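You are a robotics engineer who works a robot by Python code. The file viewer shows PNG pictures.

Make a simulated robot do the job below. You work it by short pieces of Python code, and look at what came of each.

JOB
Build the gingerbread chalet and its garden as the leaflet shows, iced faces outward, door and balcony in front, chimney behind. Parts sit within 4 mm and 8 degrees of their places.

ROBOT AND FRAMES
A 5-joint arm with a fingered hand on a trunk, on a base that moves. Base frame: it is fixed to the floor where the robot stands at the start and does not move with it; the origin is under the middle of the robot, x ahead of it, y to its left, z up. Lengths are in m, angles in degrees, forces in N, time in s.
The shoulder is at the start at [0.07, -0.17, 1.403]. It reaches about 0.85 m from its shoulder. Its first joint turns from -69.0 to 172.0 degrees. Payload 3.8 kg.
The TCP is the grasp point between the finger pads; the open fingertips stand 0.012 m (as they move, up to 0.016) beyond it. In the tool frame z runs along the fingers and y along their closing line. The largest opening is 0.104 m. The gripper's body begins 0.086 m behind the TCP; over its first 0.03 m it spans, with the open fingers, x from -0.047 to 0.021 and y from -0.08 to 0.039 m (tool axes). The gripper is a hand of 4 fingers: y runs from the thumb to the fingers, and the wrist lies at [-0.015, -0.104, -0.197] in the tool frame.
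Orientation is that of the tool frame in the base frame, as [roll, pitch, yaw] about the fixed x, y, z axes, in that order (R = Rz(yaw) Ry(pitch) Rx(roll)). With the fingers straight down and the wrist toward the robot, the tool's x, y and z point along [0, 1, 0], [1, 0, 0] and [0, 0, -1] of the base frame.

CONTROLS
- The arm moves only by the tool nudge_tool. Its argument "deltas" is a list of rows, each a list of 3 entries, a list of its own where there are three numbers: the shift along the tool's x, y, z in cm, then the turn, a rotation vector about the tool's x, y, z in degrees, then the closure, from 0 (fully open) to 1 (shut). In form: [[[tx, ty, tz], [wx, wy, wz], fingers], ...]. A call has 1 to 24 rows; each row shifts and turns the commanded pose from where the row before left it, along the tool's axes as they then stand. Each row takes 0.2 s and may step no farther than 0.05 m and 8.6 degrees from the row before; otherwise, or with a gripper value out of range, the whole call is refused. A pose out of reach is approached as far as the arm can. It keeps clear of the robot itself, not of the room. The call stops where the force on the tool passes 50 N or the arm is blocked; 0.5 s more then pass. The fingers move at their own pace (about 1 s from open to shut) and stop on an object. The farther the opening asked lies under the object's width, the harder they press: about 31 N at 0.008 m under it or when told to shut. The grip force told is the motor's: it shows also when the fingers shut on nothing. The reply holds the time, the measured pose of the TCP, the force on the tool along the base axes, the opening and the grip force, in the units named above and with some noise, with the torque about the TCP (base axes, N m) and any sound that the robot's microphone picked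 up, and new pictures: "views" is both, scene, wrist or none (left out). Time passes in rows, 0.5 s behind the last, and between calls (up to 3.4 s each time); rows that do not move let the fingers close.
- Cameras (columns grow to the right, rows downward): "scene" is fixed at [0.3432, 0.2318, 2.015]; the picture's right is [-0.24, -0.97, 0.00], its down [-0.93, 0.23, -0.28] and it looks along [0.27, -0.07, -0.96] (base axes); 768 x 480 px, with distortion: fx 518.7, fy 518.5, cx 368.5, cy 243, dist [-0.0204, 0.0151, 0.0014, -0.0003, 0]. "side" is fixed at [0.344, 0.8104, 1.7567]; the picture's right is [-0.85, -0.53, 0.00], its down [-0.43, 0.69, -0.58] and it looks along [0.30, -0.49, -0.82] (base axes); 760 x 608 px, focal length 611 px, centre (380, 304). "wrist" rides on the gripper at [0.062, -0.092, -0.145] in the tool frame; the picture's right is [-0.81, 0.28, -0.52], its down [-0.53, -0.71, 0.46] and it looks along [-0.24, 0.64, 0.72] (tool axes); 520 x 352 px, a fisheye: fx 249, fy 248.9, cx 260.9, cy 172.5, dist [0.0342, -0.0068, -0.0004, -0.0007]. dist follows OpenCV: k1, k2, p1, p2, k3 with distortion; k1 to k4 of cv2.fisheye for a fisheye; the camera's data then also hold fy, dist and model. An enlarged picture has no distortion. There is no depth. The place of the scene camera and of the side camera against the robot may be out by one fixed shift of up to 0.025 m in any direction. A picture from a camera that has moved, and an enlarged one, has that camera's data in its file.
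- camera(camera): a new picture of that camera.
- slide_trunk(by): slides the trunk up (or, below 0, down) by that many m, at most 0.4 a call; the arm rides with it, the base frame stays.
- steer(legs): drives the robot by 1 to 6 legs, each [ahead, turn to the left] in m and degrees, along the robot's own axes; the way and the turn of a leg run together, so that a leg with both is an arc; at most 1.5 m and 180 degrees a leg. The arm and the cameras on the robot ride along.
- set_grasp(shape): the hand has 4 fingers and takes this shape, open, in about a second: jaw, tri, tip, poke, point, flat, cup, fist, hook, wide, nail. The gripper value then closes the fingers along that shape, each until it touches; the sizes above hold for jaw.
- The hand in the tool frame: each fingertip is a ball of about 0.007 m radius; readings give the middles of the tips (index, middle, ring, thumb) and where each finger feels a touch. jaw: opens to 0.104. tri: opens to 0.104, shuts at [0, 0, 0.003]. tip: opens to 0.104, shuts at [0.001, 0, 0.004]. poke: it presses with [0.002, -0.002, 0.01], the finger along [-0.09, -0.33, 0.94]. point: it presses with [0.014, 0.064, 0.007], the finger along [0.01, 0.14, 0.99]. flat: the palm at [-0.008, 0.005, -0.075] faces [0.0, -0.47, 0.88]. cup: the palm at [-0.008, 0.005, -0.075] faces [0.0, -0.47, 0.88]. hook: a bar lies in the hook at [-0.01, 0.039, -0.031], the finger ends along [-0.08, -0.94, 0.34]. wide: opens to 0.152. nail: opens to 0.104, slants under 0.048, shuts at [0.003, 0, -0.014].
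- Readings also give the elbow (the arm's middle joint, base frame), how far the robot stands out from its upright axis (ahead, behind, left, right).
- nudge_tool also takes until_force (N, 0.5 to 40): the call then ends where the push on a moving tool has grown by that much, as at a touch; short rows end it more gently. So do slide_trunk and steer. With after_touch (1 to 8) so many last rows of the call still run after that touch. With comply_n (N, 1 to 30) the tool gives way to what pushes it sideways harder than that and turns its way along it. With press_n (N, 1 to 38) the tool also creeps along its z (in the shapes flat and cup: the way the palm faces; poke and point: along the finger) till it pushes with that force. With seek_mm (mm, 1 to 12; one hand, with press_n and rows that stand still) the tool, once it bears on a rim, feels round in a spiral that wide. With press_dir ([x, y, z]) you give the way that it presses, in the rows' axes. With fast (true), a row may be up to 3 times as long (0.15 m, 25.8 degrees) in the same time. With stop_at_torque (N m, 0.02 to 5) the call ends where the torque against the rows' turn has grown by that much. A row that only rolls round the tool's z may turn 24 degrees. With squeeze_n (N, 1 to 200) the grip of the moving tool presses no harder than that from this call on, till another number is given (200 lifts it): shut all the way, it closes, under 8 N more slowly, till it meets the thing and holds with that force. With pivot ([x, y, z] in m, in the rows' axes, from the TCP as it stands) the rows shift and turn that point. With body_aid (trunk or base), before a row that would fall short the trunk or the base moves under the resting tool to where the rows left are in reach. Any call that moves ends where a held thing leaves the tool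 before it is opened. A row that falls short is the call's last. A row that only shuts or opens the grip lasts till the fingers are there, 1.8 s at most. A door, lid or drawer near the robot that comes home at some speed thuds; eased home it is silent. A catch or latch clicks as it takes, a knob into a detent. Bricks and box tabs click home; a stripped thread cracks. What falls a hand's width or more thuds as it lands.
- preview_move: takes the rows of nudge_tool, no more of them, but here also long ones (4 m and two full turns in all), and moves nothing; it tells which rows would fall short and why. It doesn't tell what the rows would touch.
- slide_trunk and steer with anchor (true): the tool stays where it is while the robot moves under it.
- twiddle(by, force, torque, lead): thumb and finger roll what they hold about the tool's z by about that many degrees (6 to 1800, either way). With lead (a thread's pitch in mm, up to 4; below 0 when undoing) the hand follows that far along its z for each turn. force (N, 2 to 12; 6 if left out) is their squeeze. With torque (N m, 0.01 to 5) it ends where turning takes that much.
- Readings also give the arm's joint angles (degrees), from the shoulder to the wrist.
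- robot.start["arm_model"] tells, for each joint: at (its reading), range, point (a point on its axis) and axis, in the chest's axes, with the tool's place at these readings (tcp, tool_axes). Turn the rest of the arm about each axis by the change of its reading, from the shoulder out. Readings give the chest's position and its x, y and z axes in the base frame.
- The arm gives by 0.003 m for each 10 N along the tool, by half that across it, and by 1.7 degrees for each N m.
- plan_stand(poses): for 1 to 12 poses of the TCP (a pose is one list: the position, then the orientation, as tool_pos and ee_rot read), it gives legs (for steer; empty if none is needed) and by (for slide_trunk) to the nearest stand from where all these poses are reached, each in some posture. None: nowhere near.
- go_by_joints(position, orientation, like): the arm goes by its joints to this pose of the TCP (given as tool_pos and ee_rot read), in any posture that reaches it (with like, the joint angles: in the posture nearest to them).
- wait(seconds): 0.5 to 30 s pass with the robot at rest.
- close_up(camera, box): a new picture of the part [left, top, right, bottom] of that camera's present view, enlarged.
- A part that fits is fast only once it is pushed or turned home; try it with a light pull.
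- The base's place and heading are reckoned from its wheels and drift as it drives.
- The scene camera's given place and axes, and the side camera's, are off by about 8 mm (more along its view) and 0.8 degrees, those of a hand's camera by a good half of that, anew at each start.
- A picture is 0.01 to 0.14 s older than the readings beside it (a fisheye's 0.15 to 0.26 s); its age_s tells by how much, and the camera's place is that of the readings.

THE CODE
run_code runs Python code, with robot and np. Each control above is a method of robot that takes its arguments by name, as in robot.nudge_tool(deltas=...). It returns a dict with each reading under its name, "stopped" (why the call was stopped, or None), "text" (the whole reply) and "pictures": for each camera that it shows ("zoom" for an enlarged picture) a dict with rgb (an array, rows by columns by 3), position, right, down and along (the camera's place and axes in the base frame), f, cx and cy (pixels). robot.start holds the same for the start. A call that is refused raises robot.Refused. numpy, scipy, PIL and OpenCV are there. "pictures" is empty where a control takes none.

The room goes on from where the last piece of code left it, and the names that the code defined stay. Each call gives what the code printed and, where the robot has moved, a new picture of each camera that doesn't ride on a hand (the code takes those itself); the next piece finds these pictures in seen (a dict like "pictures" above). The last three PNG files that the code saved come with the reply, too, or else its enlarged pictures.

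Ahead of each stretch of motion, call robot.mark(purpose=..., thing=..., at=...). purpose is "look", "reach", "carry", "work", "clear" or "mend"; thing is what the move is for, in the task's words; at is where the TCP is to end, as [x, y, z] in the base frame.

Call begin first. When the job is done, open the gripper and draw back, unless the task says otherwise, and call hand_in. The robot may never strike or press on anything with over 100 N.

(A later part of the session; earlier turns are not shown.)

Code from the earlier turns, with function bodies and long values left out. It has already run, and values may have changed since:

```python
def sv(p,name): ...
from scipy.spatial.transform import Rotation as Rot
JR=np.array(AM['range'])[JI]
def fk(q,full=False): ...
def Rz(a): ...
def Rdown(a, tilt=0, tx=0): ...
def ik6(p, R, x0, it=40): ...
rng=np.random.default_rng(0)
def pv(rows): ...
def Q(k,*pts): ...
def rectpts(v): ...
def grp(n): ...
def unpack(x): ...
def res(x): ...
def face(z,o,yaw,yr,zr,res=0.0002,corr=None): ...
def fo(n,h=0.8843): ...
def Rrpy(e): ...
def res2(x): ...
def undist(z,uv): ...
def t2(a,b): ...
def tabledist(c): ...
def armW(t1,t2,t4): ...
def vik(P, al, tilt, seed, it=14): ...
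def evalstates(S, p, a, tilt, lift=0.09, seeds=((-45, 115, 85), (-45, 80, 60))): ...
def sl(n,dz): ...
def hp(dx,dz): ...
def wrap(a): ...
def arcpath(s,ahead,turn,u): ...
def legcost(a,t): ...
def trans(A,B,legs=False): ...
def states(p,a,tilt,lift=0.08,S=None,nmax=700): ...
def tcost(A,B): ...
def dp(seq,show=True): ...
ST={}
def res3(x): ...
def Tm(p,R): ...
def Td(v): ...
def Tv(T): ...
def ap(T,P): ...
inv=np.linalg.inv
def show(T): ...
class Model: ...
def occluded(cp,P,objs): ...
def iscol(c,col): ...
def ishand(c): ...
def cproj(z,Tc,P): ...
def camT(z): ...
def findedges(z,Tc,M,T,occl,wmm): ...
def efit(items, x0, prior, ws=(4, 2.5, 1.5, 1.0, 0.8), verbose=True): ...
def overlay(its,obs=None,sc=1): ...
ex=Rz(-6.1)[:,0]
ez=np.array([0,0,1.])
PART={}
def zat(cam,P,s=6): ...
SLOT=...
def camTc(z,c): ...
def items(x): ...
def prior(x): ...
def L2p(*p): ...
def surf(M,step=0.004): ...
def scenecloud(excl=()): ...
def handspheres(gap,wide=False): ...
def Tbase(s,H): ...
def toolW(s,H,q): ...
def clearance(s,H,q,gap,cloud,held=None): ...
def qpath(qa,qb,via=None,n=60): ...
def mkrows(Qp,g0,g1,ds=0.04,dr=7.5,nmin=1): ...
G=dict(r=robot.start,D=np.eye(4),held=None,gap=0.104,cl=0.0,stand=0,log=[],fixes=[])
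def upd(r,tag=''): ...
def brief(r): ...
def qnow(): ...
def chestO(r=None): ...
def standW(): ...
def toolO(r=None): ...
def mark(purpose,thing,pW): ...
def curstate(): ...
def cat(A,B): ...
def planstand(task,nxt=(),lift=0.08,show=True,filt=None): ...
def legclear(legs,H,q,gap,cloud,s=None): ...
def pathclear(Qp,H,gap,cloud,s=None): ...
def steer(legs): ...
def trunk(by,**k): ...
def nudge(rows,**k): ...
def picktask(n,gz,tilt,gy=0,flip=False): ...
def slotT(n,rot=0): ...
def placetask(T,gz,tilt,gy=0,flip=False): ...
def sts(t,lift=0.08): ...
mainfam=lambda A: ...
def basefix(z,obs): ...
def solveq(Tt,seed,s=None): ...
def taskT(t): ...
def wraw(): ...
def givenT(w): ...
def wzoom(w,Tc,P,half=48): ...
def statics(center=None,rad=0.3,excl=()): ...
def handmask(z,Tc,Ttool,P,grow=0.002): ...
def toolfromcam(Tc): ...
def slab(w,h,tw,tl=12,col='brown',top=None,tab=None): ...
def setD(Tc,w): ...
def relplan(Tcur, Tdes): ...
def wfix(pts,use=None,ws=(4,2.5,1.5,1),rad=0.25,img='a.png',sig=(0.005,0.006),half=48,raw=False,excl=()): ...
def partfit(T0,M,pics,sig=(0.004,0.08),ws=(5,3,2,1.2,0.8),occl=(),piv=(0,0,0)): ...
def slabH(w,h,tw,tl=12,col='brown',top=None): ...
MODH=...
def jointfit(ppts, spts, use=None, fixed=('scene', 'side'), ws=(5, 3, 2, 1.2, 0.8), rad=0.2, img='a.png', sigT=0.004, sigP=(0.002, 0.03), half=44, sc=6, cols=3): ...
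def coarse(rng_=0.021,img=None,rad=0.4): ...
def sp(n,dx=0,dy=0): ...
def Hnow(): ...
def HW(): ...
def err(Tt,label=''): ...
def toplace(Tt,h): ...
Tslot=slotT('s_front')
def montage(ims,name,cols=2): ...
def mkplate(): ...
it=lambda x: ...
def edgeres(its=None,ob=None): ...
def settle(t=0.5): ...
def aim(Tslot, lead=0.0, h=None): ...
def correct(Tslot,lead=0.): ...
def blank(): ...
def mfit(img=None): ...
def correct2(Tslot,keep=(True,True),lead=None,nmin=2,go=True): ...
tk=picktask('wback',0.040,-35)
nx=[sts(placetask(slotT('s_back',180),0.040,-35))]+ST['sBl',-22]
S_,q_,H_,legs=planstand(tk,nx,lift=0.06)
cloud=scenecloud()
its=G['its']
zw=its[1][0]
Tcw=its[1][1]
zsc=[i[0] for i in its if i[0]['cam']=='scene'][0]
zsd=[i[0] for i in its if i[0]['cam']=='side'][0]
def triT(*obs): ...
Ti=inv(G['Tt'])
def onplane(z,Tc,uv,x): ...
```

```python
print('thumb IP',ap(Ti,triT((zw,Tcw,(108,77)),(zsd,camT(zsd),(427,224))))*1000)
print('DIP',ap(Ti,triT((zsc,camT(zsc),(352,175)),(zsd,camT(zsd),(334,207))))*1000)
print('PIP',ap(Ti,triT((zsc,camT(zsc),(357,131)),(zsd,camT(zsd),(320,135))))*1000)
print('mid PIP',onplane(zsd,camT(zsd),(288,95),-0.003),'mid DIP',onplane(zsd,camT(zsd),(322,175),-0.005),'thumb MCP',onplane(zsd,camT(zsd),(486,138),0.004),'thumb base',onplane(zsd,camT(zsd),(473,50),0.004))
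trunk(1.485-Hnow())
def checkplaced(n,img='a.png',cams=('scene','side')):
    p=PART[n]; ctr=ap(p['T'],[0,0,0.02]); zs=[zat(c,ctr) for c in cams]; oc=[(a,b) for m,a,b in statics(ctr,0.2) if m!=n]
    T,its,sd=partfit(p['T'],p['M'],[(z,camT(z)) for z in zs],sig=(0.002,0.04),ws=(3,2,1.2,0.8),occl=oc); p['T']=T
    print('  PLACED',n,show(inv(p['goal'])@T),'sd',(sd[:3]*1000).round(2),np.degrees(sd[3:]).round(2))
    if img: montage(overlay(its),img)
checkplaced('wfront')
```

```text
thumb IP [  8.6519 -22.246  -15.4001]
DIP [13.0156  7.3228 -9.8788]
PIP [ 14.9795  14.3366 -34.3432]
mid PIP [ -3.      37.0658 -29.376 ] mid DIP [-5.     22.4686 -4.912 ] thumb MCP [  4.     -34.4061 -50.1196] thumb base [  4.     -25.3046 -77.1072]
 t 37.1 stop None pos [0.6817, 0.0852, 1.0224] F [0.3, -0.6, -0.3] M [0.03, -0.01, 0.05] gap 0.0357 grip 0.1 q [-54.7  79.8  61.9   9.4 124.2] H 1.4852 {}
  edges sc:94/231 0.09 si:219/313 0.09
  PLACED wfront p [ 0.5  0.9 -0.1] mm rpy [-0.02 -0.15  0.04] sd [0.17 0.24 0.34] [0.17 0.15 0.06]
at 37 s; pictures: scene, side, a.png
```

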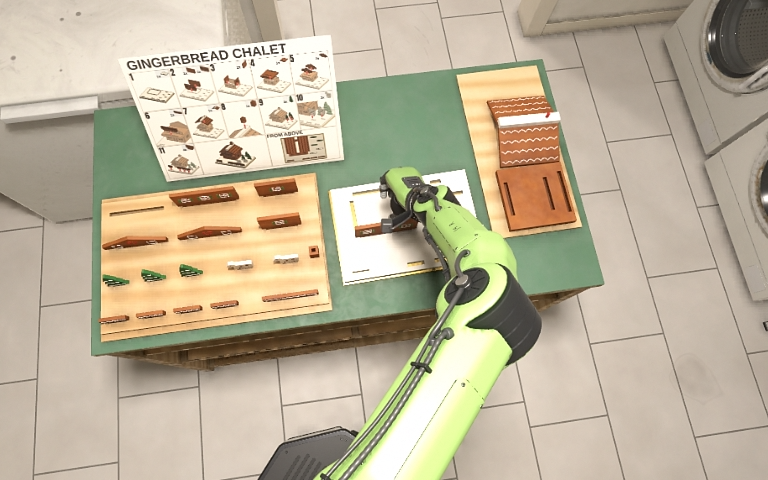

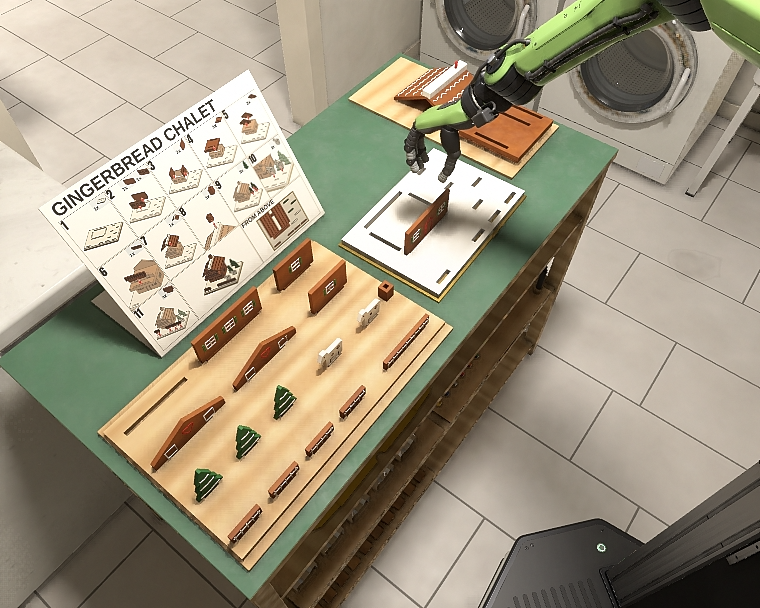

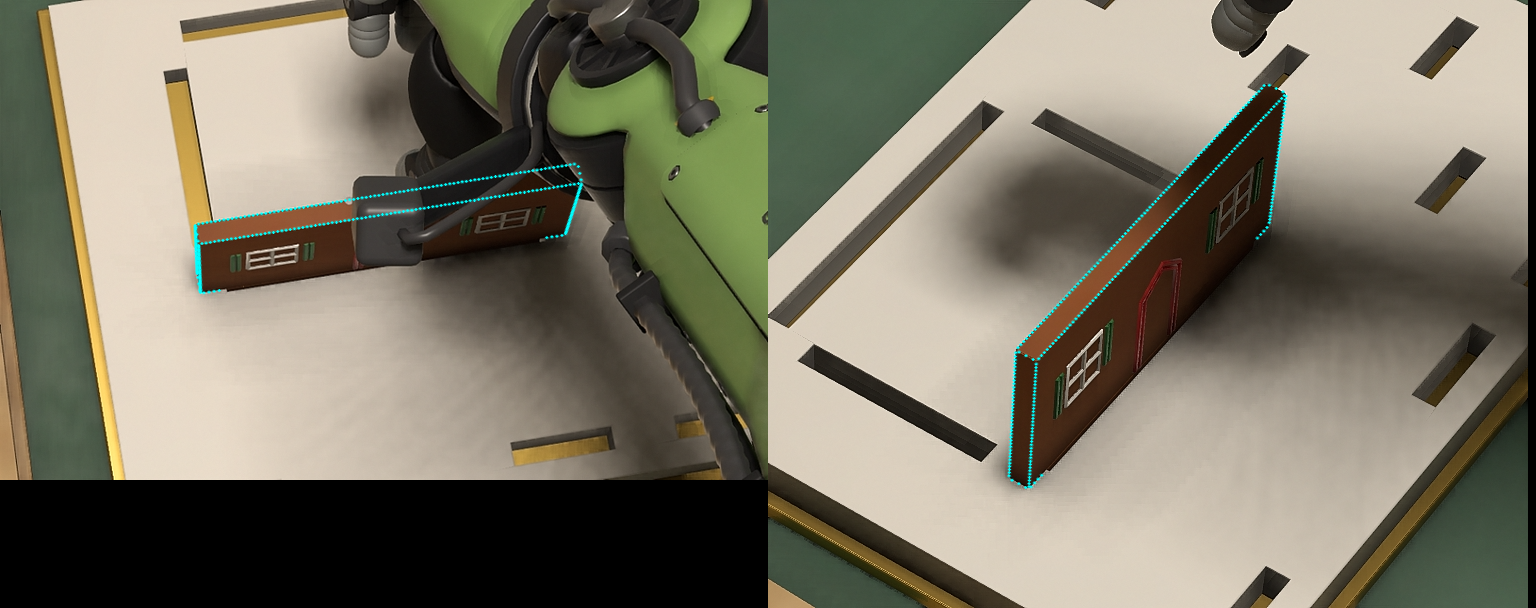

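```python
def handspheres(gap,wide=False):
    u=np.clip(gap/0.104,0,1.5); S=[]; L=lambda a,b: a+(b-a)*u
    def chain(pts,rs):
        for a,b,ra,rb in zip(pts[:-1],pts[1:],rs[:-1],rs[1:]):
            for s in np.linspace(0,1,4): S.append(np.r_[np.array(a)*(1-s)+np.array(b)*s,ra*(1-s)+rb*s])
    zt=0.004-(0.017*(u-1)/0.45 if u>1 else 0); tf=gap/2+0.007 if gap>0.012 else 0.006; tt=gap/2+0.0075 if gap>0.012 else 0.0135
    chain([(0.006,tf,zt),(0.005,L(0.0075,0.053),zt-0.014),(0.007,L(0.0145,0.045),zt-0.039),(0.010,0.022,-0.083)],[0.007,0.008,0.009,0.012])
    chain([(-0.011,tf,zt),(-0.011,L(0.022,0.066),zt-L(0.009,0.016)),(-0.011,L(0.037,0.064),zt-L(0.033,0.045)),(-0.011,0.024,-0.085)],[0.007,0.008,0.009,0.012])
    chain([(-0.028,tf,zt-0.004),(-0.028,L(0.014,0.061),zt-0.018),(-0.03,L(0.024,0.056),zt-0.043),(-0.033,0.022,-0.085)],[0.007,0.008,0.009,0.012])
    chain([(0,-tt,zt-0.001),(0,L(-0.022,-0.054),zt-0.021),(0,L(-0.033,-0.042),-0.05),(0.004,-0.027,-0.085)],[0.0075,0.0095,0.013,0.018])
    for x in (0.003,-0.027): chain([(x,0.012,-0.095),(x,-0.03,-0.12),(x,-0.06,-0.145)],[0.02,0.024,0.026])
    chain([(-0.015,-0.0714,-0.153),(-0.015,-0.1045,-0.197)],[0.038,0.04]); chain([(0.02,-0.08,-0.165),(0.064,-0.101,-0.162)],[0.012,0.027])
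    return np.array(S)
YG=0.0038
def withoff(t,off=YG): t=dict(t); t['p']=t['p']+off*Rz(t['a'])[:,0]; return t
tk=withoff(picktask('wback',0.036,-35))
nx=[sts(withoff(placetask(slotT('s_back',180),0.036,-35)))]+ST['sBl',-22]
S_,q_,H_,legs=planstand(tk,nx,lift=0.06); cloud=scenecloud()
print(legclear(legs,HW(),qnow(),0.035,cloud), pathclear(qpath(qnow(),q_),HW(),0.035,cloud,S_),clearance(S_,H_,q_,0.035,cloud))
qp,Hp,Sp=nx[0]['q'][nx[0]['C'].argmin()],nx[0]['H'][nx[0]['C'].argmin()],nx[0]['S'][nx[0]['C'].argmin()]
print(Sp,qp,Hp,clearance(Sp,Hp,qp,0.035,cloud))
pv(mkrows(qpath(qnow(),q_),0,0.66))
for q in qpath(q_,qp)[::5]:
    T=toolW(S_,1.485,q); Pp=T@inv(taskT(tk))@PART['wback']['T']; print(q.round(0),T[:3,3].round(3),show(Pp))
```

```text
total 38.1
   [ 0.017  0.415 43.723] q [-55.  80.  62.   9. 124.] H 1.49 C 0.0 G 0.00 d 0.51 a 0 t 0 
   [ 0.126  0.557 61.223] q [ -2.  48.  61. -70.  52.] H 1.42 C 1.2 G 0.86 d 0.41 a -6.159819153228312 t -35 [[0.18, 17.5]]
   [ 0.126  0.041 64.   ] q [-61. 100.  51.  87. -11.] H 1.23 C 7.4 G 1.59 d 0.36 a 175.5216996427515 t -35 [[-0.5381, 57.45], [0.0, -54.67]]
   [ 0.126  0.041 80.   ] q [-58. 105.  56.  74.  15.] H 1.24 C 6.2 G 1.66 d 0.36 a 173.8 t -22 [[0.0, 16.0]]
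   [ 0.08  -0.105 64.   ] q [-50. 119.  98. -12.  88.] H 1.24 C 1.2 G 0.76 d 0.39 a 85.51 t -22 [[-0.1534, -14.82]]
(np.float64(0.079), 'hand-sideA', 0.414) (np.float64(0.029), 'hand-wback') (np.float64(0.009911597418570457), 'hand-wback')
[  0.7054  -0.7449 148.    ] [-40.9624  87.5849  54.514   28.1147  44.6621] 1.2523559130913644 (np.float64(0.022500516255504865), 'hand-table')
... -> every row is in reach
fingertips at the last pose, as now bent (base frame): [[0.702, 0.099, 0.962], [0.696, 0.087, 0.971], [0.691, 0.075, 0.985], [0.653, 0.115, 0.966]]
[ -2.  48.  61. -70.  52.] [0.85  0.464 0.968] p [846.  464.9 932.2] mm rpy [-0.   -0.01 -6.16]
[ -5.  51.  60. -62.  51.] [0.88  0.448 0.982] p [877.9 448.1 945.6] mm rpy [-0.09 -3.17  0.4 ]
[ -9.  55.  60. -54.  51.] [0.907 0.437 0.998] p [907.  436.4 961.8] mm rpy [-0.69 -5.81  7.42]
[-12.  58.  59. -45.  50.] [0.931 0.431 1.016] p [932.7 429.9 979.9] mm rpy [-1.68 -7.83 14.9 ]
[-15.  61.  59. -37.  49.] [0.952 0.429 1.035] p [954.5 428.6 998.8] mm rpy [-2.92 -9.15 22.76]
[-19.  65.  58. -29.  49.] [0.969 0.433 1.054] p [ 971.9  432.1 1017.7] mm rpy [-4.2  -9.71 30.94]
[-22.  68.  58. -20.  48.] [0.981 0.441 1.072] p [ 984.5  440.  1035.7] mm rpy [-5.33 -9.55 39.32]
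[-25.  71.  57. -12.  48.] [0.988 0.453 1.088] p [ 992.1  451.6 1052.3] mm rpy [-6.09 -8.71 47.82]
[-28.  75.  56.  -4.  47.] [0.991 0.468 1.103] p [ 994.3  466.  1067. ] mm rpy [-6.3  -7.32 56.36]
[-32.  78.  56.   5.  46.] [0.988 0.484 1.115] p [ 991.2  482.3 1079.4] mm rpy [-5.81 -5.52 64.9 ]
[-35.  82.  55.  13.  46.] [0.981 0.502 1.126] p [ 982.8  499.4 1089.6] mm rpy [-4.52 -3.5  73.42]
[-38.  85.  55.  21.  45.] [0.968 0.519 1.134] p [ 969.3  516.4 1097.6] mm rpy [-2.37 -1.47 81.94]
at 37 s; pictures: scene, side
```

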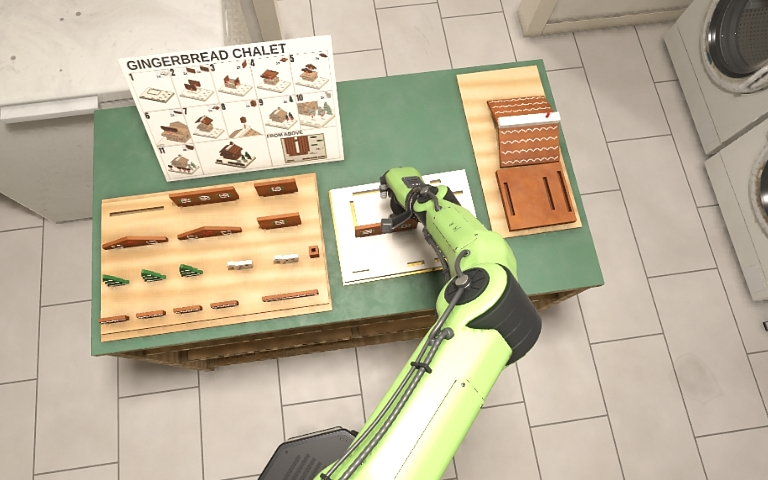

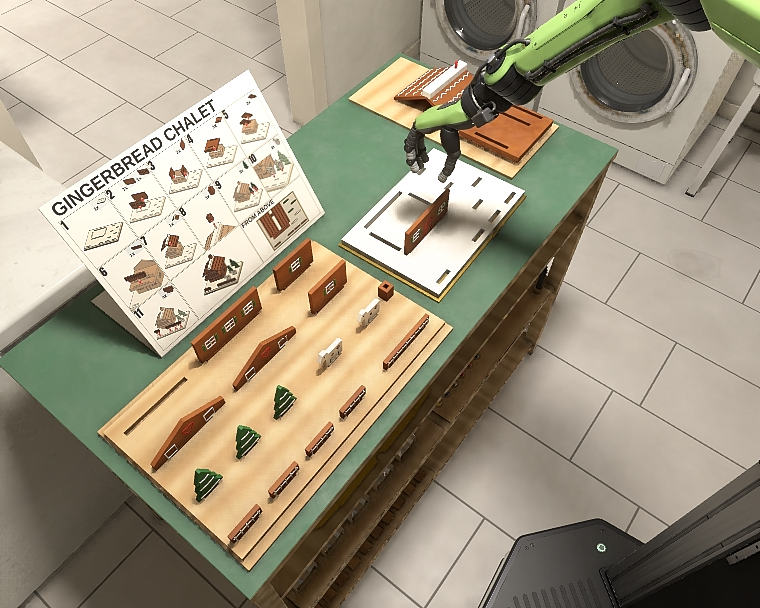

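```python
lib8=r'''
def wfix(pts,use=None,ws=(3,2,1.2,0.8),rad=0.25,img='a.png',half=48,raw=False,excl=()):
    w=wraw(); Tc0=G['D']@camT(w); zs=[wzoom(w,Tc0,P,half) for P in pts]+([w] if raw else [])
    Tt=toolfromcam(Tc0); X=inv(Tt)@Tc0; sx=statics(np.mean(pts,0) if len(pts) else Tt[:3,3],rad,excl); hd=[(G['held'][0],Tt@G['held'][1])] if G['held'] else []
    cam=lambda x: Tm(Tt[:3,3]+x[:3],Rot.from_rotvec(x[3:6]).as_matrix()@Tt[:3,:3])@X
    it=lambda x:[(z,cam(x),M,T,[(a,b) for m,a,b in sx if m!=n and np.linalg.norm(b[:3,3]-T[:3,3])<0.2]+hd) for z in zs for n,M,T in sx if use is None or n in use]
    G['mask']=Tt
    x,ob,cov=efit(it,np.zeros(6),lambda x:x/[0.004,0.004,0.002,0.003,0.003,0.008],ws=ws,verbose=False); G['mask']=None
    rr=np.concatenate([np.abs(np.sum((cproj(z,Tc,ap(T,o['P']))-o['uv'])*o['n'],1)/o['ppm']) for o,(z,Tc,M,T,_) in zip(ob,it(x)) if o])
    print('  wfix n',len(rr),'med %.2f'%np.median(rr),'x',(x[:3]*1000).round(1),np.degrees(x[3:]).round(2),'sd',(np.sqrt(np.diag(cov))[:3]*1000).round(2))
    if img: montage(overlay(it(x)),img)
    setD(cam(x),w); G['Tt']=toolfromcam(cam(x))
def seen_pts(n=3,rad=0.3):
    # middles of still things that the wrist camera sees best now
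    w=wraw(); Tc=G['D']@camT(w); Tt=toolfromcam(Tc); C=[ap(p['T'],[0,y,0.02]) for k,p in PART.items() if p['where']!='hand' and p['kind']!='cow' for y in ((-0.04,0.04) if p['kind'] in('wall','gable','rail') else (0,))]+[sp(k) for k in SLOT]
    C=np.array(C); uv=cproj(w,Tc,C); d=np.linalg.norm(C-Tc[:3,3],axis=1); hd=[(G['held'][0],Tt@G['held'][1])] if G['held'] else []
    ok=(uv[:,0]>45)&(uv[:,0]<410)&(uv[:,1]>40)&(uv[:,1]<325)&~handmask(w,Tc,Tt,C,0.004)&~occluded(Tc[:3,3],C,hd); o=[]
    for i in np.argsort(d):
        if ok[i] and all(np.linalg.norm(uv[i]-uv[j])>75 for j in o): o.append(i)
    return list(C[o[:n]])
def autofix(img=None,do_coarse=True):
    if do_coarse: coarse()
    wfix(seen_pts(4),img=img,rad=0.35)
def pathopt(qa,qb,H,gap,cloud,s=None,want=0.03,iters=250,tiltw=0.0,verbose=True):
    s=standW() if s is None else s; u=np.linspace(0,1,61)[:,None]
    mk=lambda v: qa*(1-u)+qb*u+np.sin(np.pi*u)*v[:5]+np.sin(2*np.pi*u)*v[5:]
    c0=clearance(s,H,qa,gap,cloud,G['held'])[0]; c1=clearance(s,H,qb,gap,cloud,G['held'])[0]
    need=np.minimum(want,np.minimum(c0-0.002+u[:,0]*0.12,c1-0.002+(1-u[:,0])*0.12))
    def cost(v):
        Qp=mk(v); ii=range(3,60,4); c=np.array([clearance(s,H,Qp[i],gap,cloud,G['held'])[0] for i in ii]); pen=np.maximum(0,need[list(ii)]-c).sum()
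        P=np.array([fk(q)[0] for q in Qp[::6]])
        return pen*200+np.linalg.norm(np.diff(Qp,axis=0),axis=1).sum()/100+np.linalg.norm(np.diff(P,axis=0),axis=1).sum()*3+np.maximum(0,np.maximum(JR[:,0]+3-Qp,Qp-JR[:,1]+3)).sum()+np.maximum(0,22-Qp[:,2]).sum()*0.2,pen
    v=np.zeros(10); best,pen=cost(v); sg=8.
    if pen>0:
        for k in range(iters):
            v2=v+rng.normal(size=10)*sg*np.r_[np.ones(5),np.full(5,0.5)]*(rng.random(10)<0.5); c,p2=cost(v2)
            if c<best: v,best,pen=v2,c,p2; sg=min(sg*1.3,15)
            else: sg=max(sg*0.97,1.5)
    Qp=mk(v)
    if verbose: print('  path via',v.round(0),'pen %.3f'%pen,pathclear(Qp,H,gap,cloud,s))
    return Qp
'''
exec(lib8)
mark('reach','back wall',tk['p'])
steer(legs); autofix('a.png')
q1,dz=relplan(G['Tt'],taskT(tk)); print(q1,dz)
```

```text
t 39.2 stop None pos [0.8557, 0.4396, 1.0219] F [-0.1, 0.9, 0.2] M [-0.01, 0.01, -0.01] gap 0.0357 grip 0.0 q [-54.7  79.9  61.8   9.5 124.2] H 1.4852 {}
 stand [ 0.1246  0.5554 61.1376]
  coarse 2.0 3.0 0.0 score 21.0 next 15.8 n 419
  wfix n 649 med 0.14 x [ 0.2  1.1 -0.9] [-0.05 -0.06  0.13] sd [0.2  0.22 0.25]
  tool p [ 860.5  446.6 1023.5] mm rpy [-178.02  -10.46  104.3 ] | D [4.7 7.3 0.2] 0.03 tilt res [-0.05 -0.06]
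Traceback (most recent call last):
  File "code60", line 47, in <module>
    q1,dz=relplan(G['Tt'],taskT(tk)); print(q1,dz)
          ~~~~~~~^^^^^^^^^^^^^^^^^^^
AssertionError: ('ik', array([-54.3628, 113.2185, 107.0636, -62.5569, 145.8736,   1.3047]), np.float64(0.6056575893153122))
at 39 s; pictures: scene, side, a.png
```

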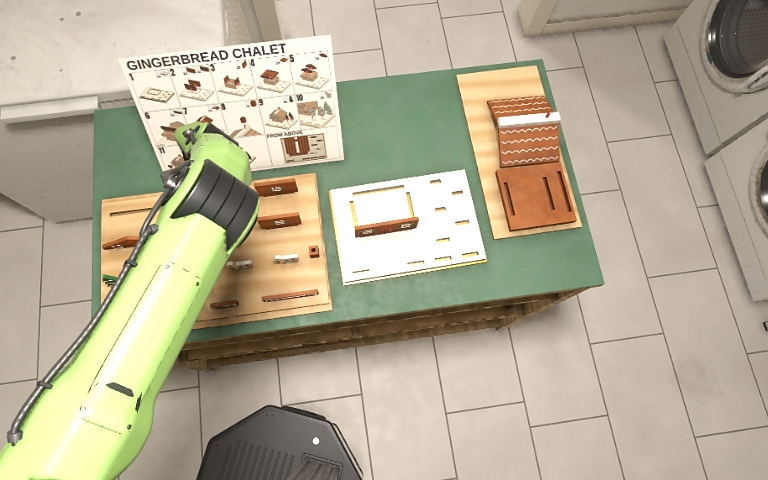

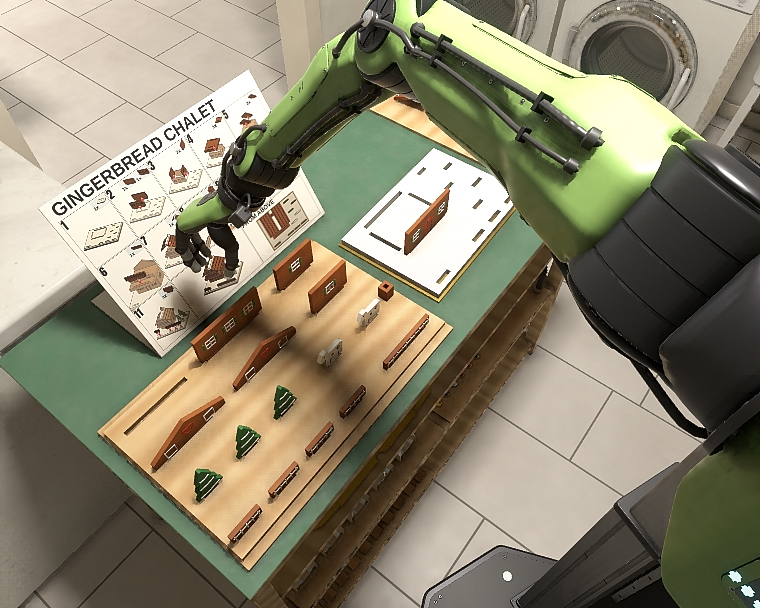

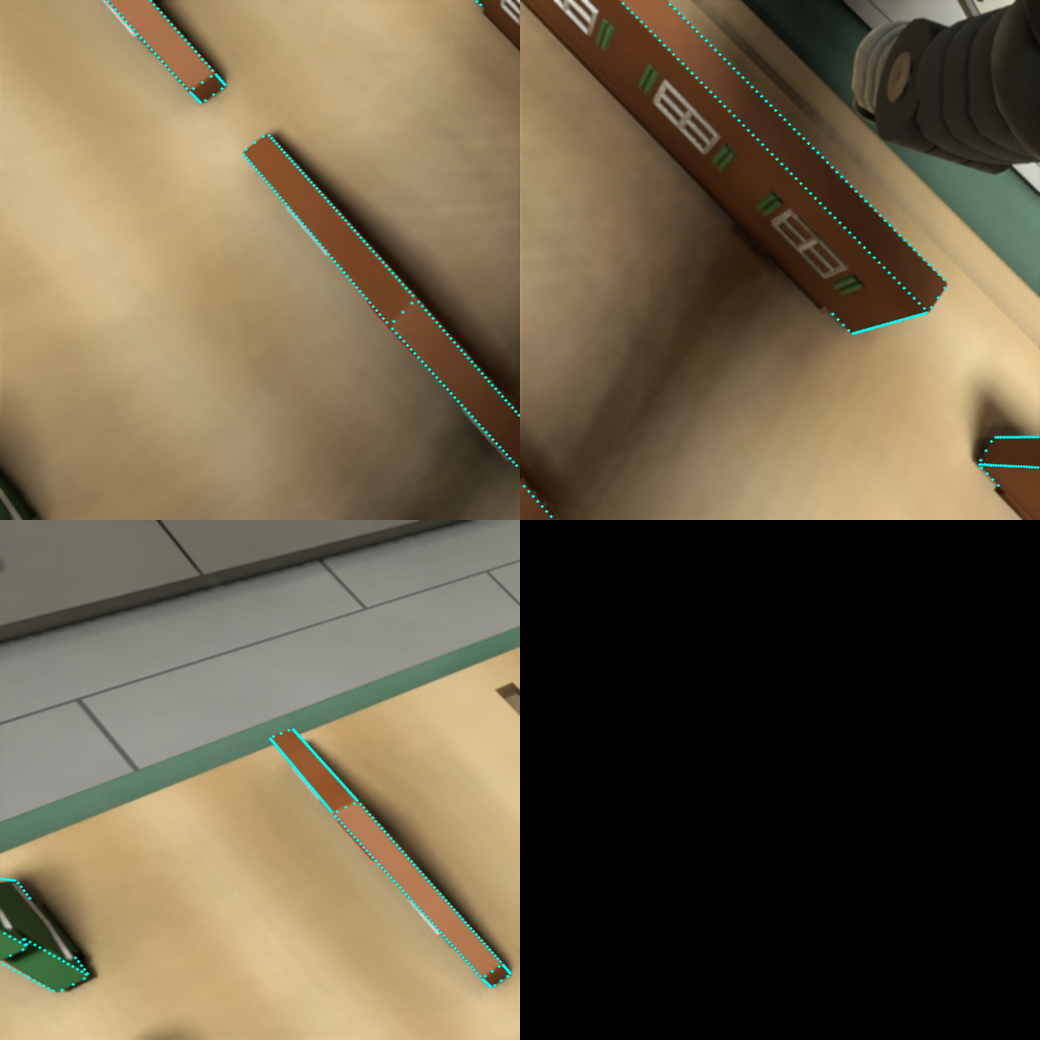

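```python
def relplan(Tcur,Tdes,seed=None):
    qa=qnow(); L=Tm(*fk(qa))@inv(Tcur)@Tdes; x,e=ik6(L[:3,3]+[0,0,1.1],L[:3,:3],np.r_[qa if seed is None else seed,1.1]); assert e<1e-4,('ik',x,e)
    return x[:5],x[5]-1.1
q1,dz=relplan(G['Tt'],taskT(tk),q_); print(q1,dz)
Qp=pathopt(qnow(),q1,HW(),0.035,cloud)
nudge(mkrows(Qp,0,0.66)); settle(); autofix('a.png',False); print('want',show(taskT(tk)))
```

```text
[ -2.0941  47.8508  60.4991 -70.0397  51.9218] -0.05958832581711082
  path via [-6. -1. 11. -3.  1.  1. -0. -3.  5. -2.] pen 0.000 (np.float64(0.03), 'hand-wback')
 t 41.9 stop None pos [0.8454, 0.4576, 0.9669] F [0.5, -0.2, 0.6] M [0.04, 0.0, -0.03] gap 0.0357 grip 0.1 q [ -1.8  47.8  60.1 -70.   51.8] H 1.4852 {"joints allow a turn about the tool's z of": [0.0, 0.0]}
 t 42.4 stop None pos [0.8456, 0.4581, 0.9667] F [-0.6, 0.4, 0.4] M [0.01, 0.0, 0.01] gap 0.0357 grip 0.2 q [ -1.8  47.8  60.1 -70.   51.9] H 1.4852 {'mean force': [-0.29, -0.58, -0.14]}
  wfix n 813 med 0.11 x [-0.5  1.2 -1.1] [-0.13  0.1   0.1 ] sd [0.09 0.09 0.14]
  tool p [849.7 465.6 966.6] mm rpy [-179.9    35.08   83.84] | D [ 5.   6.9 -1. ] 0.14 tilt res [-0.13  0.1 ]
want p [849.7 464.5 907.3] mm rpy [180.    35.    83.84]
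at 42 s; pictures: scene, side, a.png
```

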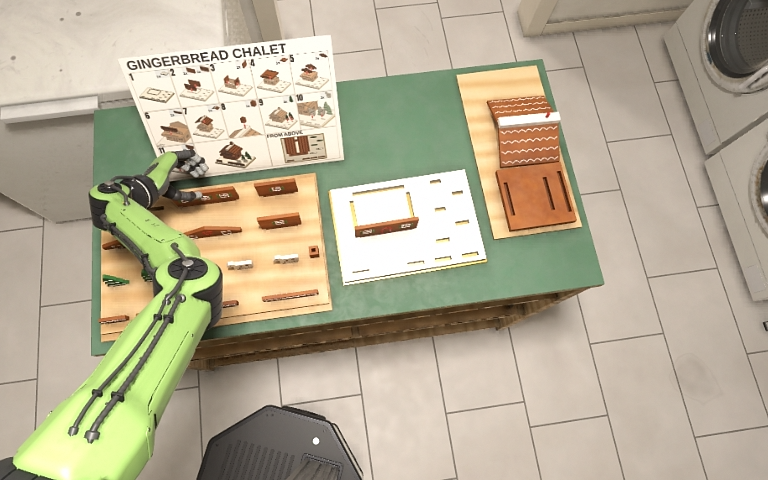

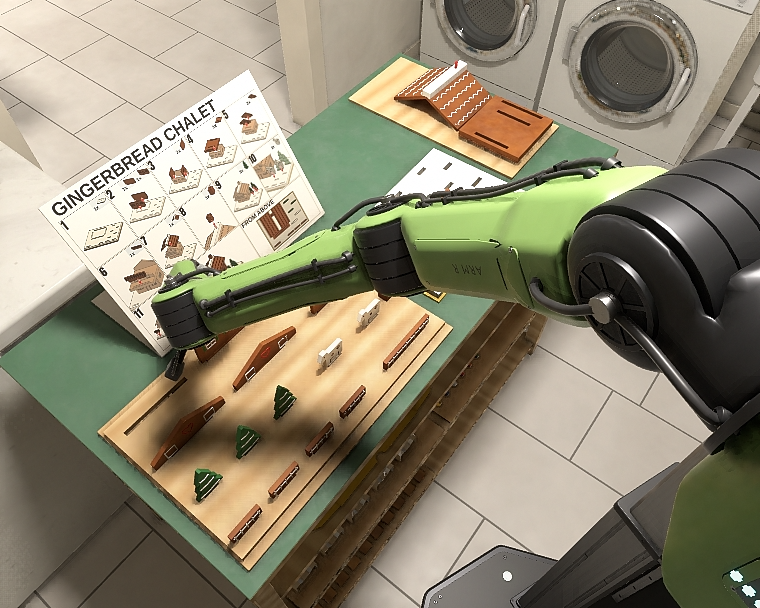

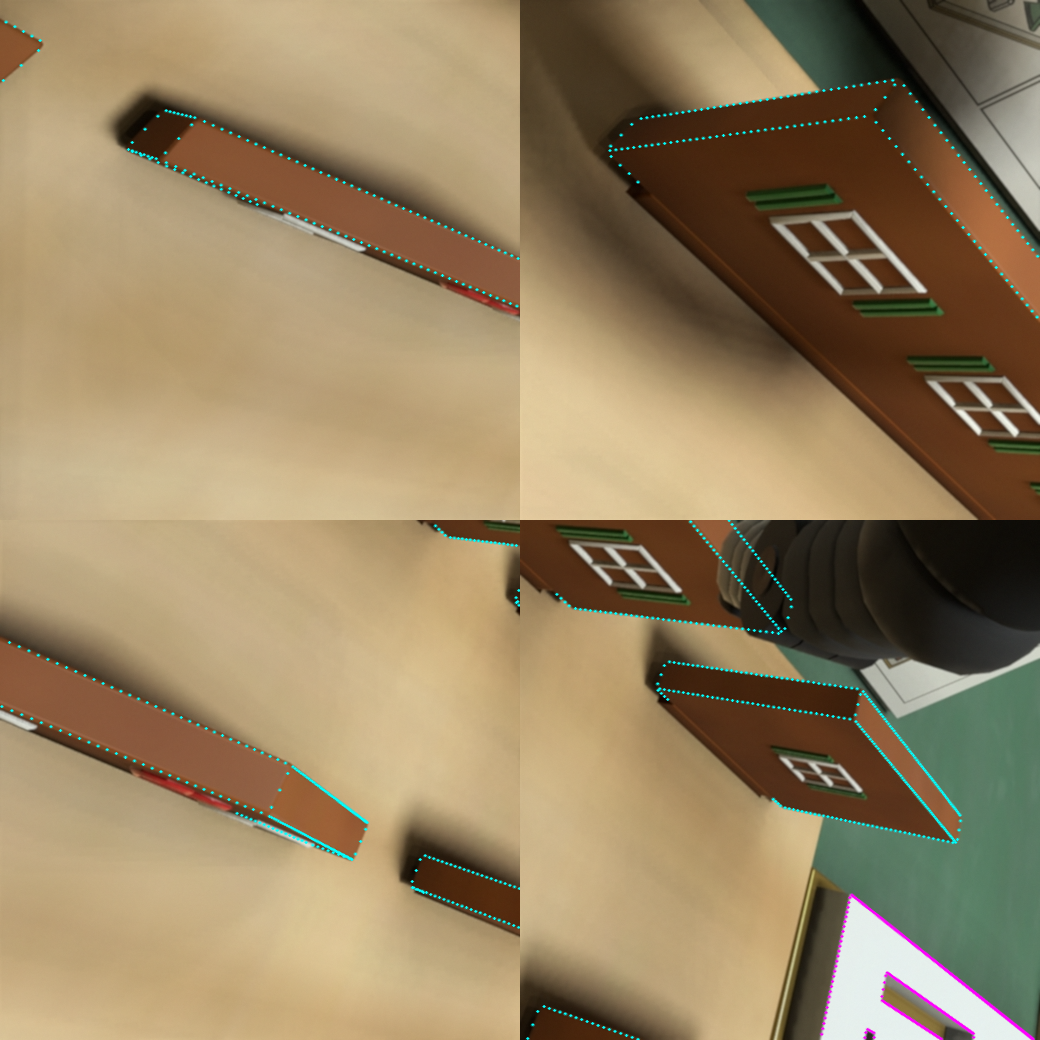

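```python
def grab(n,tk,sq=12,lift=0.06,thing=''):
    dz=tk['p'][2]-G['Tt'][2,3]
    r=trunk(dz,until_force=5)
    if r['stopped']: return False
    nudge([[[0,0,0],[0,0,0],1.0]],squeeze_n=sq); print('  tips',G['r']['fingertips'])
    Tt=Tm(G['Tt'][:3,3]+dz*ez,G['Tt'][:3,:3]); p=PART[n]
    G['held']=(MODH.get(p['kind'],p['M']),inv(Tt)@p['T']); p['where']='hand'; G['Tt']=Tt
    t=G['r'].get('touch'); 
    if not t or t[3] is None or all(a is None for a in t[:3]): print('NO GRIP'); return False
    if lift:
        mark('carry',thing,Tt[:3,3]+lift*ez); trunk(min(lift,1.4875-Hnow()))
    return True
grab('wback',tk,12,0.062,'back wall')
jointfit([[0,0.045,0.03],[0,-0.03,0.01]],seen_pts(2),fixed=('scene',),ws=(4,2.5,1.5,1))
```

```text
t 46.5 stop None pos [0.846, 0.4583, 0.9073] F [0.2, -0.4, 1.1] M [0.01, 0.01, 0.03] gap 0.0357 grip 0.1 q [ -1.6  47.7  59.8 -69.7  51.8] H 1.4262000000000001 {}
 t 48.2 stop None pos [0.846, 0.4586, 0.9073] F [-0.3, 0.1, 0.9] M [0.0, 0.04, 0.02] gap 0.0025 grip 11.7 q [ -1.7  47.7  59.8 -69.7  51.8] H 1.4262000000000001 {'mean force': [-0.02, -0.02, 0.44], 'touch': [[0.0062, 0.0003, 0.003], [-0.0112, -0.0003, 0.0039], [-0.0282, 0.0007, 0.0014], [-0.0003, -0.0077, 0.0033]], "joints allow a turn about the tool's z of": [0.0, 0.0]}
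  tips [[0.0065, 0.0051, 0.0034], [-0.0104, 0.0066, 0.0045], [-0.0278, 0.0055, 0.0013], [0.0, -0.0147, 0.003]]
 t 49.5 stop None pos [0.8454, 0.4582, 0.9674] F [0.3, -0.4, 0.1] M [-0.03, 0.0, -0.03] gap 0.0026 grip 11.7 q [ -1.8  47.7  60.  -69.8  51.9] H 1.4872 {'touch': [[0.0087, 0.0031, 0.0046], [-0.0101, 0.0003, 0.0026], [-0.0254, -0.0029, 0.0001], [0.0007, -0.0053, 0.0027]]}
  edges wr:46/91 0.03 wr:86/96 0.02 sc:243/293 0.08 wr:109/117 0.13 wr:52/56 0.14 wr:23/23 0.11 wr:51/51 0.14
  dtool [-0.5 -0.7  1.9] [-0.   -0.09 -0.1 ] dgrip [ 2.7  0.3 -2.1] [-0.62 -3.89 -8.56] sd [0.17 0.14 0.44] [0.23 0.09 0.11]
  tool p [848.9 465.4 969.5] mm rpy [-180.     34.84   83.72] | D [3.7 7.7 1. ] 0.04 tilt res [-0.   -0.09]
  part p [850.1 464.7 931.2] mm rpy [ -0.09  -3.96 -14.79] | in tool p [21.3  1.3 31.7] mm rpy [-145.67   -1.58   99.25]
at 50 s; pictures: scene, side, a.png
```

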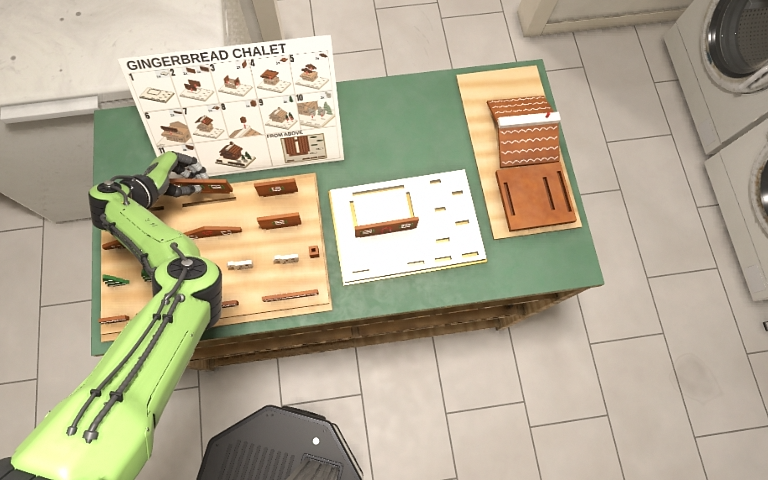

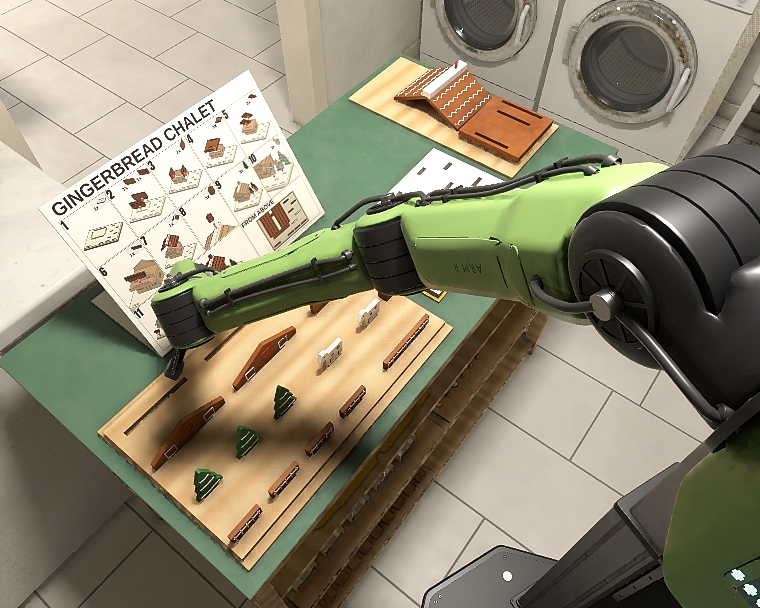

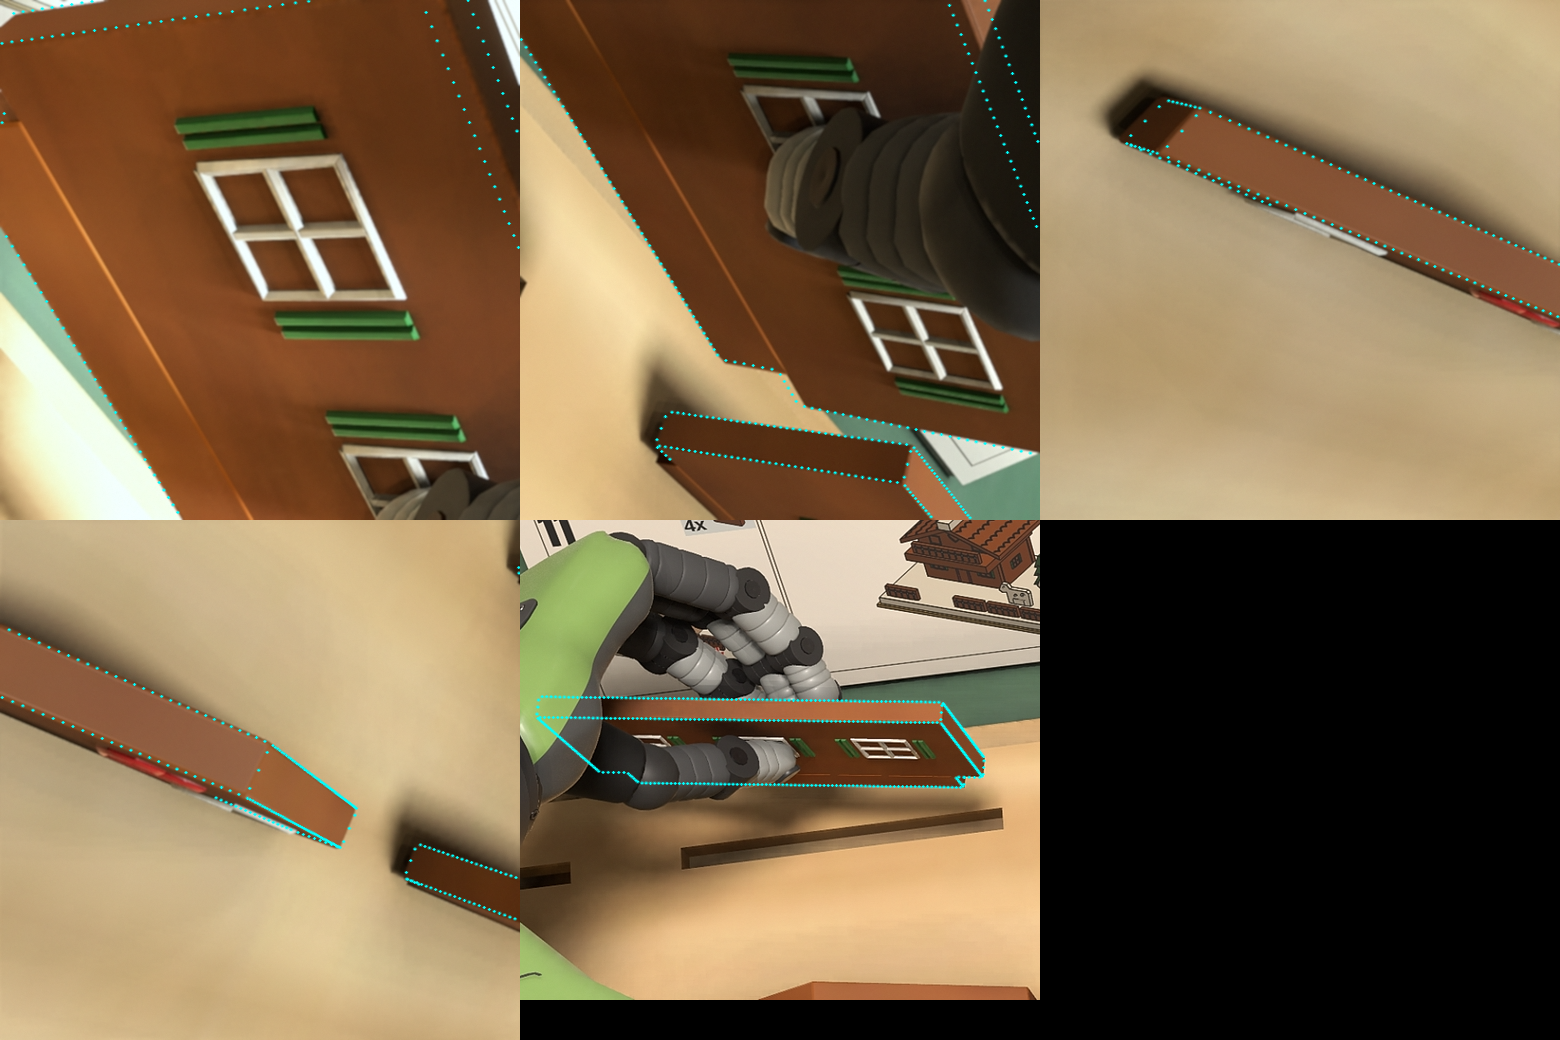

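```python
import inspect
_Rdown=Rdown
def Rdown(a,tilt=0,tx=0):
    if np.ndim(tilt)==2: return Rz(a)@tilt
    return _Rdown(a,tilt,tx)
def tooltask(T):
    a=np.degrees(np.arctan2(T[1,1],T[0,1])); return dict(p=T[:3,3].copy(),a=float(a),tilt=Rz(-a)@T[:3,:3])
def dp(seq,show=True):
    val=seq[-1]['C'].copy(); nxt=[]
    for A,B in zip(seq[-2::-1],seq[:0:-1]):
        M=tcost(A,B)+val[None]; nxt.append(M.argmin(1)); val=M.min(1)+A['C']
    i=int(val.argmin()); tot=val[i]; idx=[i]
    for n in nxt[::-1]: idx.append(int(n[idx[-1]]))
    if show:
        print('total %.1f'%tot)
        for k,(A,i) in enumerate(zip(seq,idx)):
            if k: print('  ',A['S'][i].round(3),'q',A['q'][i].round(0),'H %.2f C %.1f G %.2f d %.2f a %.0f'%(A['H'][i],A['C'][i],A['G'][i],tabledist(A['S'][i,:2]),A['a']), trans(seq[k-1]['S'][idx[k-1]][None],A['S'][i][None],True))
    return tot,idx
settle(1.0); print(G['r']['fingertips'])
jointfit([[0,0.045,0.03],[0,-0.03,0.01]],seen_pts(2),fixed=('scene',),ws=(4,2.5,1.5,1),img=None); blank()
Tslot=slotT('s_back',180); tk=tooltask(Tslot@inv(G['held'][1])); print(tk)
A=sts(tk); front=(A['S'][:,0]<0.3); print(len(A['S']),front.sum()); 
for i in np.argsort(A['C']+100*~front)[:8]: print(A['S'][i],A['q'][i].round(0),A['H'][i].round(2),A['C'][i].round(1),A['G'][i].round(2))
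```

```text
t 50.5 stop None pos [0.847, 0.457, 0.9684] F [-0.6, -0.6, -0.9] M [-0.02, 0.01, 0.0] gap 0.0026 grip 12.1 q [ -1.8  47.8  60.  -69.8  51.9] H 1.4872 {'mean force': [0.06, 0.17, -0.82], 'touch': [[0.0081, 0.0032, 0.0037], [-0.01, -0.0003, 0.0031], [-0.0259, -0.0037, 0.0003], [0.001, -0.006, 0.0029]]}
[[0.0069, 0.0069, 0.0039], [-0.0108, 0.0051, 0.004], [-0.0268, 0.0031, 0.0], [0.0022, -0.011, 0.0029]]
  edges wr:91/128 0.08 wr:91/102 0.06 sc:241/292 0.14 wr:104/116 0.14 wr:54/55 0.06 wr:21/21 0.29 wr:51/51 0.09
  dtool [ 0.3 -0.2 -0.9] [-0.05 -0.23  0.02] dgrip [-0.4  0.1  1.5] [ 0.48  0.19 -0.  ] sd [0.12 0.13 0.37] [0.16 0.08 0.08]
  tool p [849.2 465.2 969.2] mm rpy [179.77  34.88  83.61] | D [4.2 7.1 0.1] 0.06 tilt res [-0.05 -0.23]
  part p [850.1 465.  932.4] mm rpy [  0.39  -3.97 -14.77] | in tool p [20.9  0.8 30.3] mm rpy [-145.18   -1.74   99.14]
{'p': array([0.7779, 0.081 , 0.9067]), 'a': -175.97205277959432, 'tilt': array([[-0.0376,  0.9978, -0.0544],
       [ 0.8224, -0.    , -0.5689],
       [-0.5677, -0.0661, -0.8206]])}
107 58
[ 0.1193 -0.0185 64.    ] [-60. 109.  52.  87. -11.] 1.2 8.9 1.99
[ 0.1161 -0.0484 68.    ] [-60. 107.  49.  87. -10.] 1.2 9.0 2.03
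[ 0.1225  0.0113 60.    ] [-61. 112.  53.  87. -13.] 1.2 9.1 2.0
[ 0.1161 -0.0484 72.    ] [-62. 102.  47.  88. -12.] 1.22 9.1 1.85
[ 0.1193 -0.0185 68.    ] [-63. 104.  49.  87. -14.] 1.22 9.1 1.78
[ 0.1225  0.0113 64.    ] [-63. 106.  51.  87. -15.] 1.22 9.4 1.75
[ 0.1129 -0.0782 76.    ] [-61.  99.  44.  89. -10.] 1.22 9.5 1.98
[ 0.1129 -0.0782 72.    ] [-59. 104.  47.  88.  -8.] 1.2 9.5 2.13
at 51 s; pictures: scene, side, z.png
```

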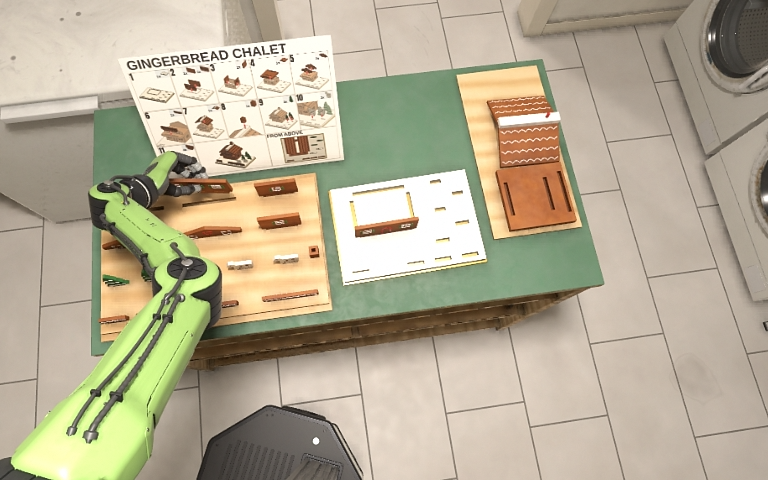

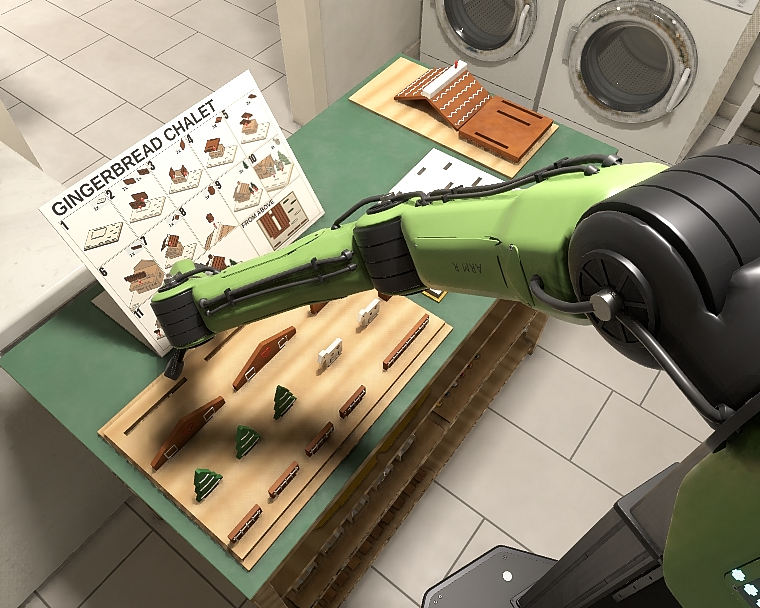

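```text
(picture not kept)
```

```python
S_,q_,H_,legs=planstand(tk,ST['sBl',-22],filt=lambda A:A['S'][:,0]<0.3); cloud=scenecloud()
Qp=pathopt(qnow(),q_,HW(),0.008,cloud,want=0.035,iters=400)
print(legclear(legs,HW(),q_,0.008,cloud), clearance(S_,H_+0.02,q_,0.008,cloud,G['held']))
for q in Qp[::5]:
    T=toolW(standW(),HW(),q); print(q.round(0),show(T@G['held'][1]),np.round(clearance(standW(),HW(),q,0.008,cloud,G['held'])[0],3))
rows=mkrows(Qp,1,1,dr=8.2,ds=0.045); print(len(rows)); pv(rows[:24]);blank()
```

```text
total 35.6
   [ 0.126  0.041 60.   ] q [-64. 109.  52.  87. -17.] H 1.22 C 9.9 G 1.76 d 0.36 a -176 [[-0.5384, 57.48], [0.0, -58.77]]
   [ 0.126  0.041 80.   ] q [-58. 105.  56.  74.  15.] H 1.24 C 6.2 G 1.66 d 0.36 a 174 [[0.0, 20.0]]
   [ 0.08  -0.105 64.   ] q [-50. 119.  98. -12.  88.] H 1.24 C 1.2 G 0.76 d 0.39 a 86 [[-0.1534, -14.82]]
  path via [-6. -9. 17. -5.  9. -3. -0.  2. -0. -4.] pen 0.000 (np.float64(0.045), 'part-sideA')
(np.float64(0.185), 'part-t2', 0.36) (np.float64(0.00840681505280172), 'part-table')
[ -2.  48.  60. -70.  52.] p [850.3 464.6 931.6] mm rpy [  0.39  -3.72 -14.67] 0.046
[-10.  50.  65. -58.  46.] p [863.2 463.2 931.2] mm rpy [-0.94 -4.06  1.84] 0.048
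[-17.  53.  69. -46.  41.] p [867.1 471.3 932.1] mm rpy [-2.17 -3.47 18.24] 0.048
[-24.  56.  73. -34.  37.] p [864.9 485.2 935.3] mm rpy [-2.67 -2.57 33.92] 0.047
[-30.  60.  74. -22.  33.] p [860.  501.7 941.9] mm rpy [-2.51 -1.89 48.68] 0.048
[-35.  64.  75.  -9.  30.] p [855.4 518.  953.3] mm rpy [-2.1  -1.5  62.69] 0.051
[-39.  69.  73.   4.  26.] p [852.6 532.3 970.2] mm rpy [-1.88 -1.09 76.44] 0.06
[-42.  74.  71.  17.  22.] p [851.  544.2 992.3] mm rpy [-1.96 -0.2  90.52] 0.073
[-46.  81.  67.  31.  17.] p [ 848.6  554.8 1018.9] mm rpy [ -2.11   1.34 105.52] 0.094
[-50.  87.  64.  45.  10.] p [ 842.4  565.7 1048.4] mm rpy [ -1.89   3.2  121.84] 0.128
[-54.  94.  60.  59.   2.] p [ 829.5  578.6 1078.8] mm rpy [ -1.02   4.39 139.59] 0.159
[-59. 102.  56.  73.  -7.] p [ 808.1  594.2 1109.1] mm rpy [  0.02   3.59 158.26] 0.181
[-64. 109.  52.  87. -17.] p [ 778.3  611.9 1139.7] mm rpy [  0.01   0.01 176.82] 0.201
25
... -> every row is in reach
fingertips at the last pose, as now bent (base frame): [[0.771, 0.599, 1.164], [0.772, 0.614, 1.174], [0.772, 0.625, 1.187], [0.789, 0.603, 1.169]]
at 51 s; pictures: scene, side, z.png
```

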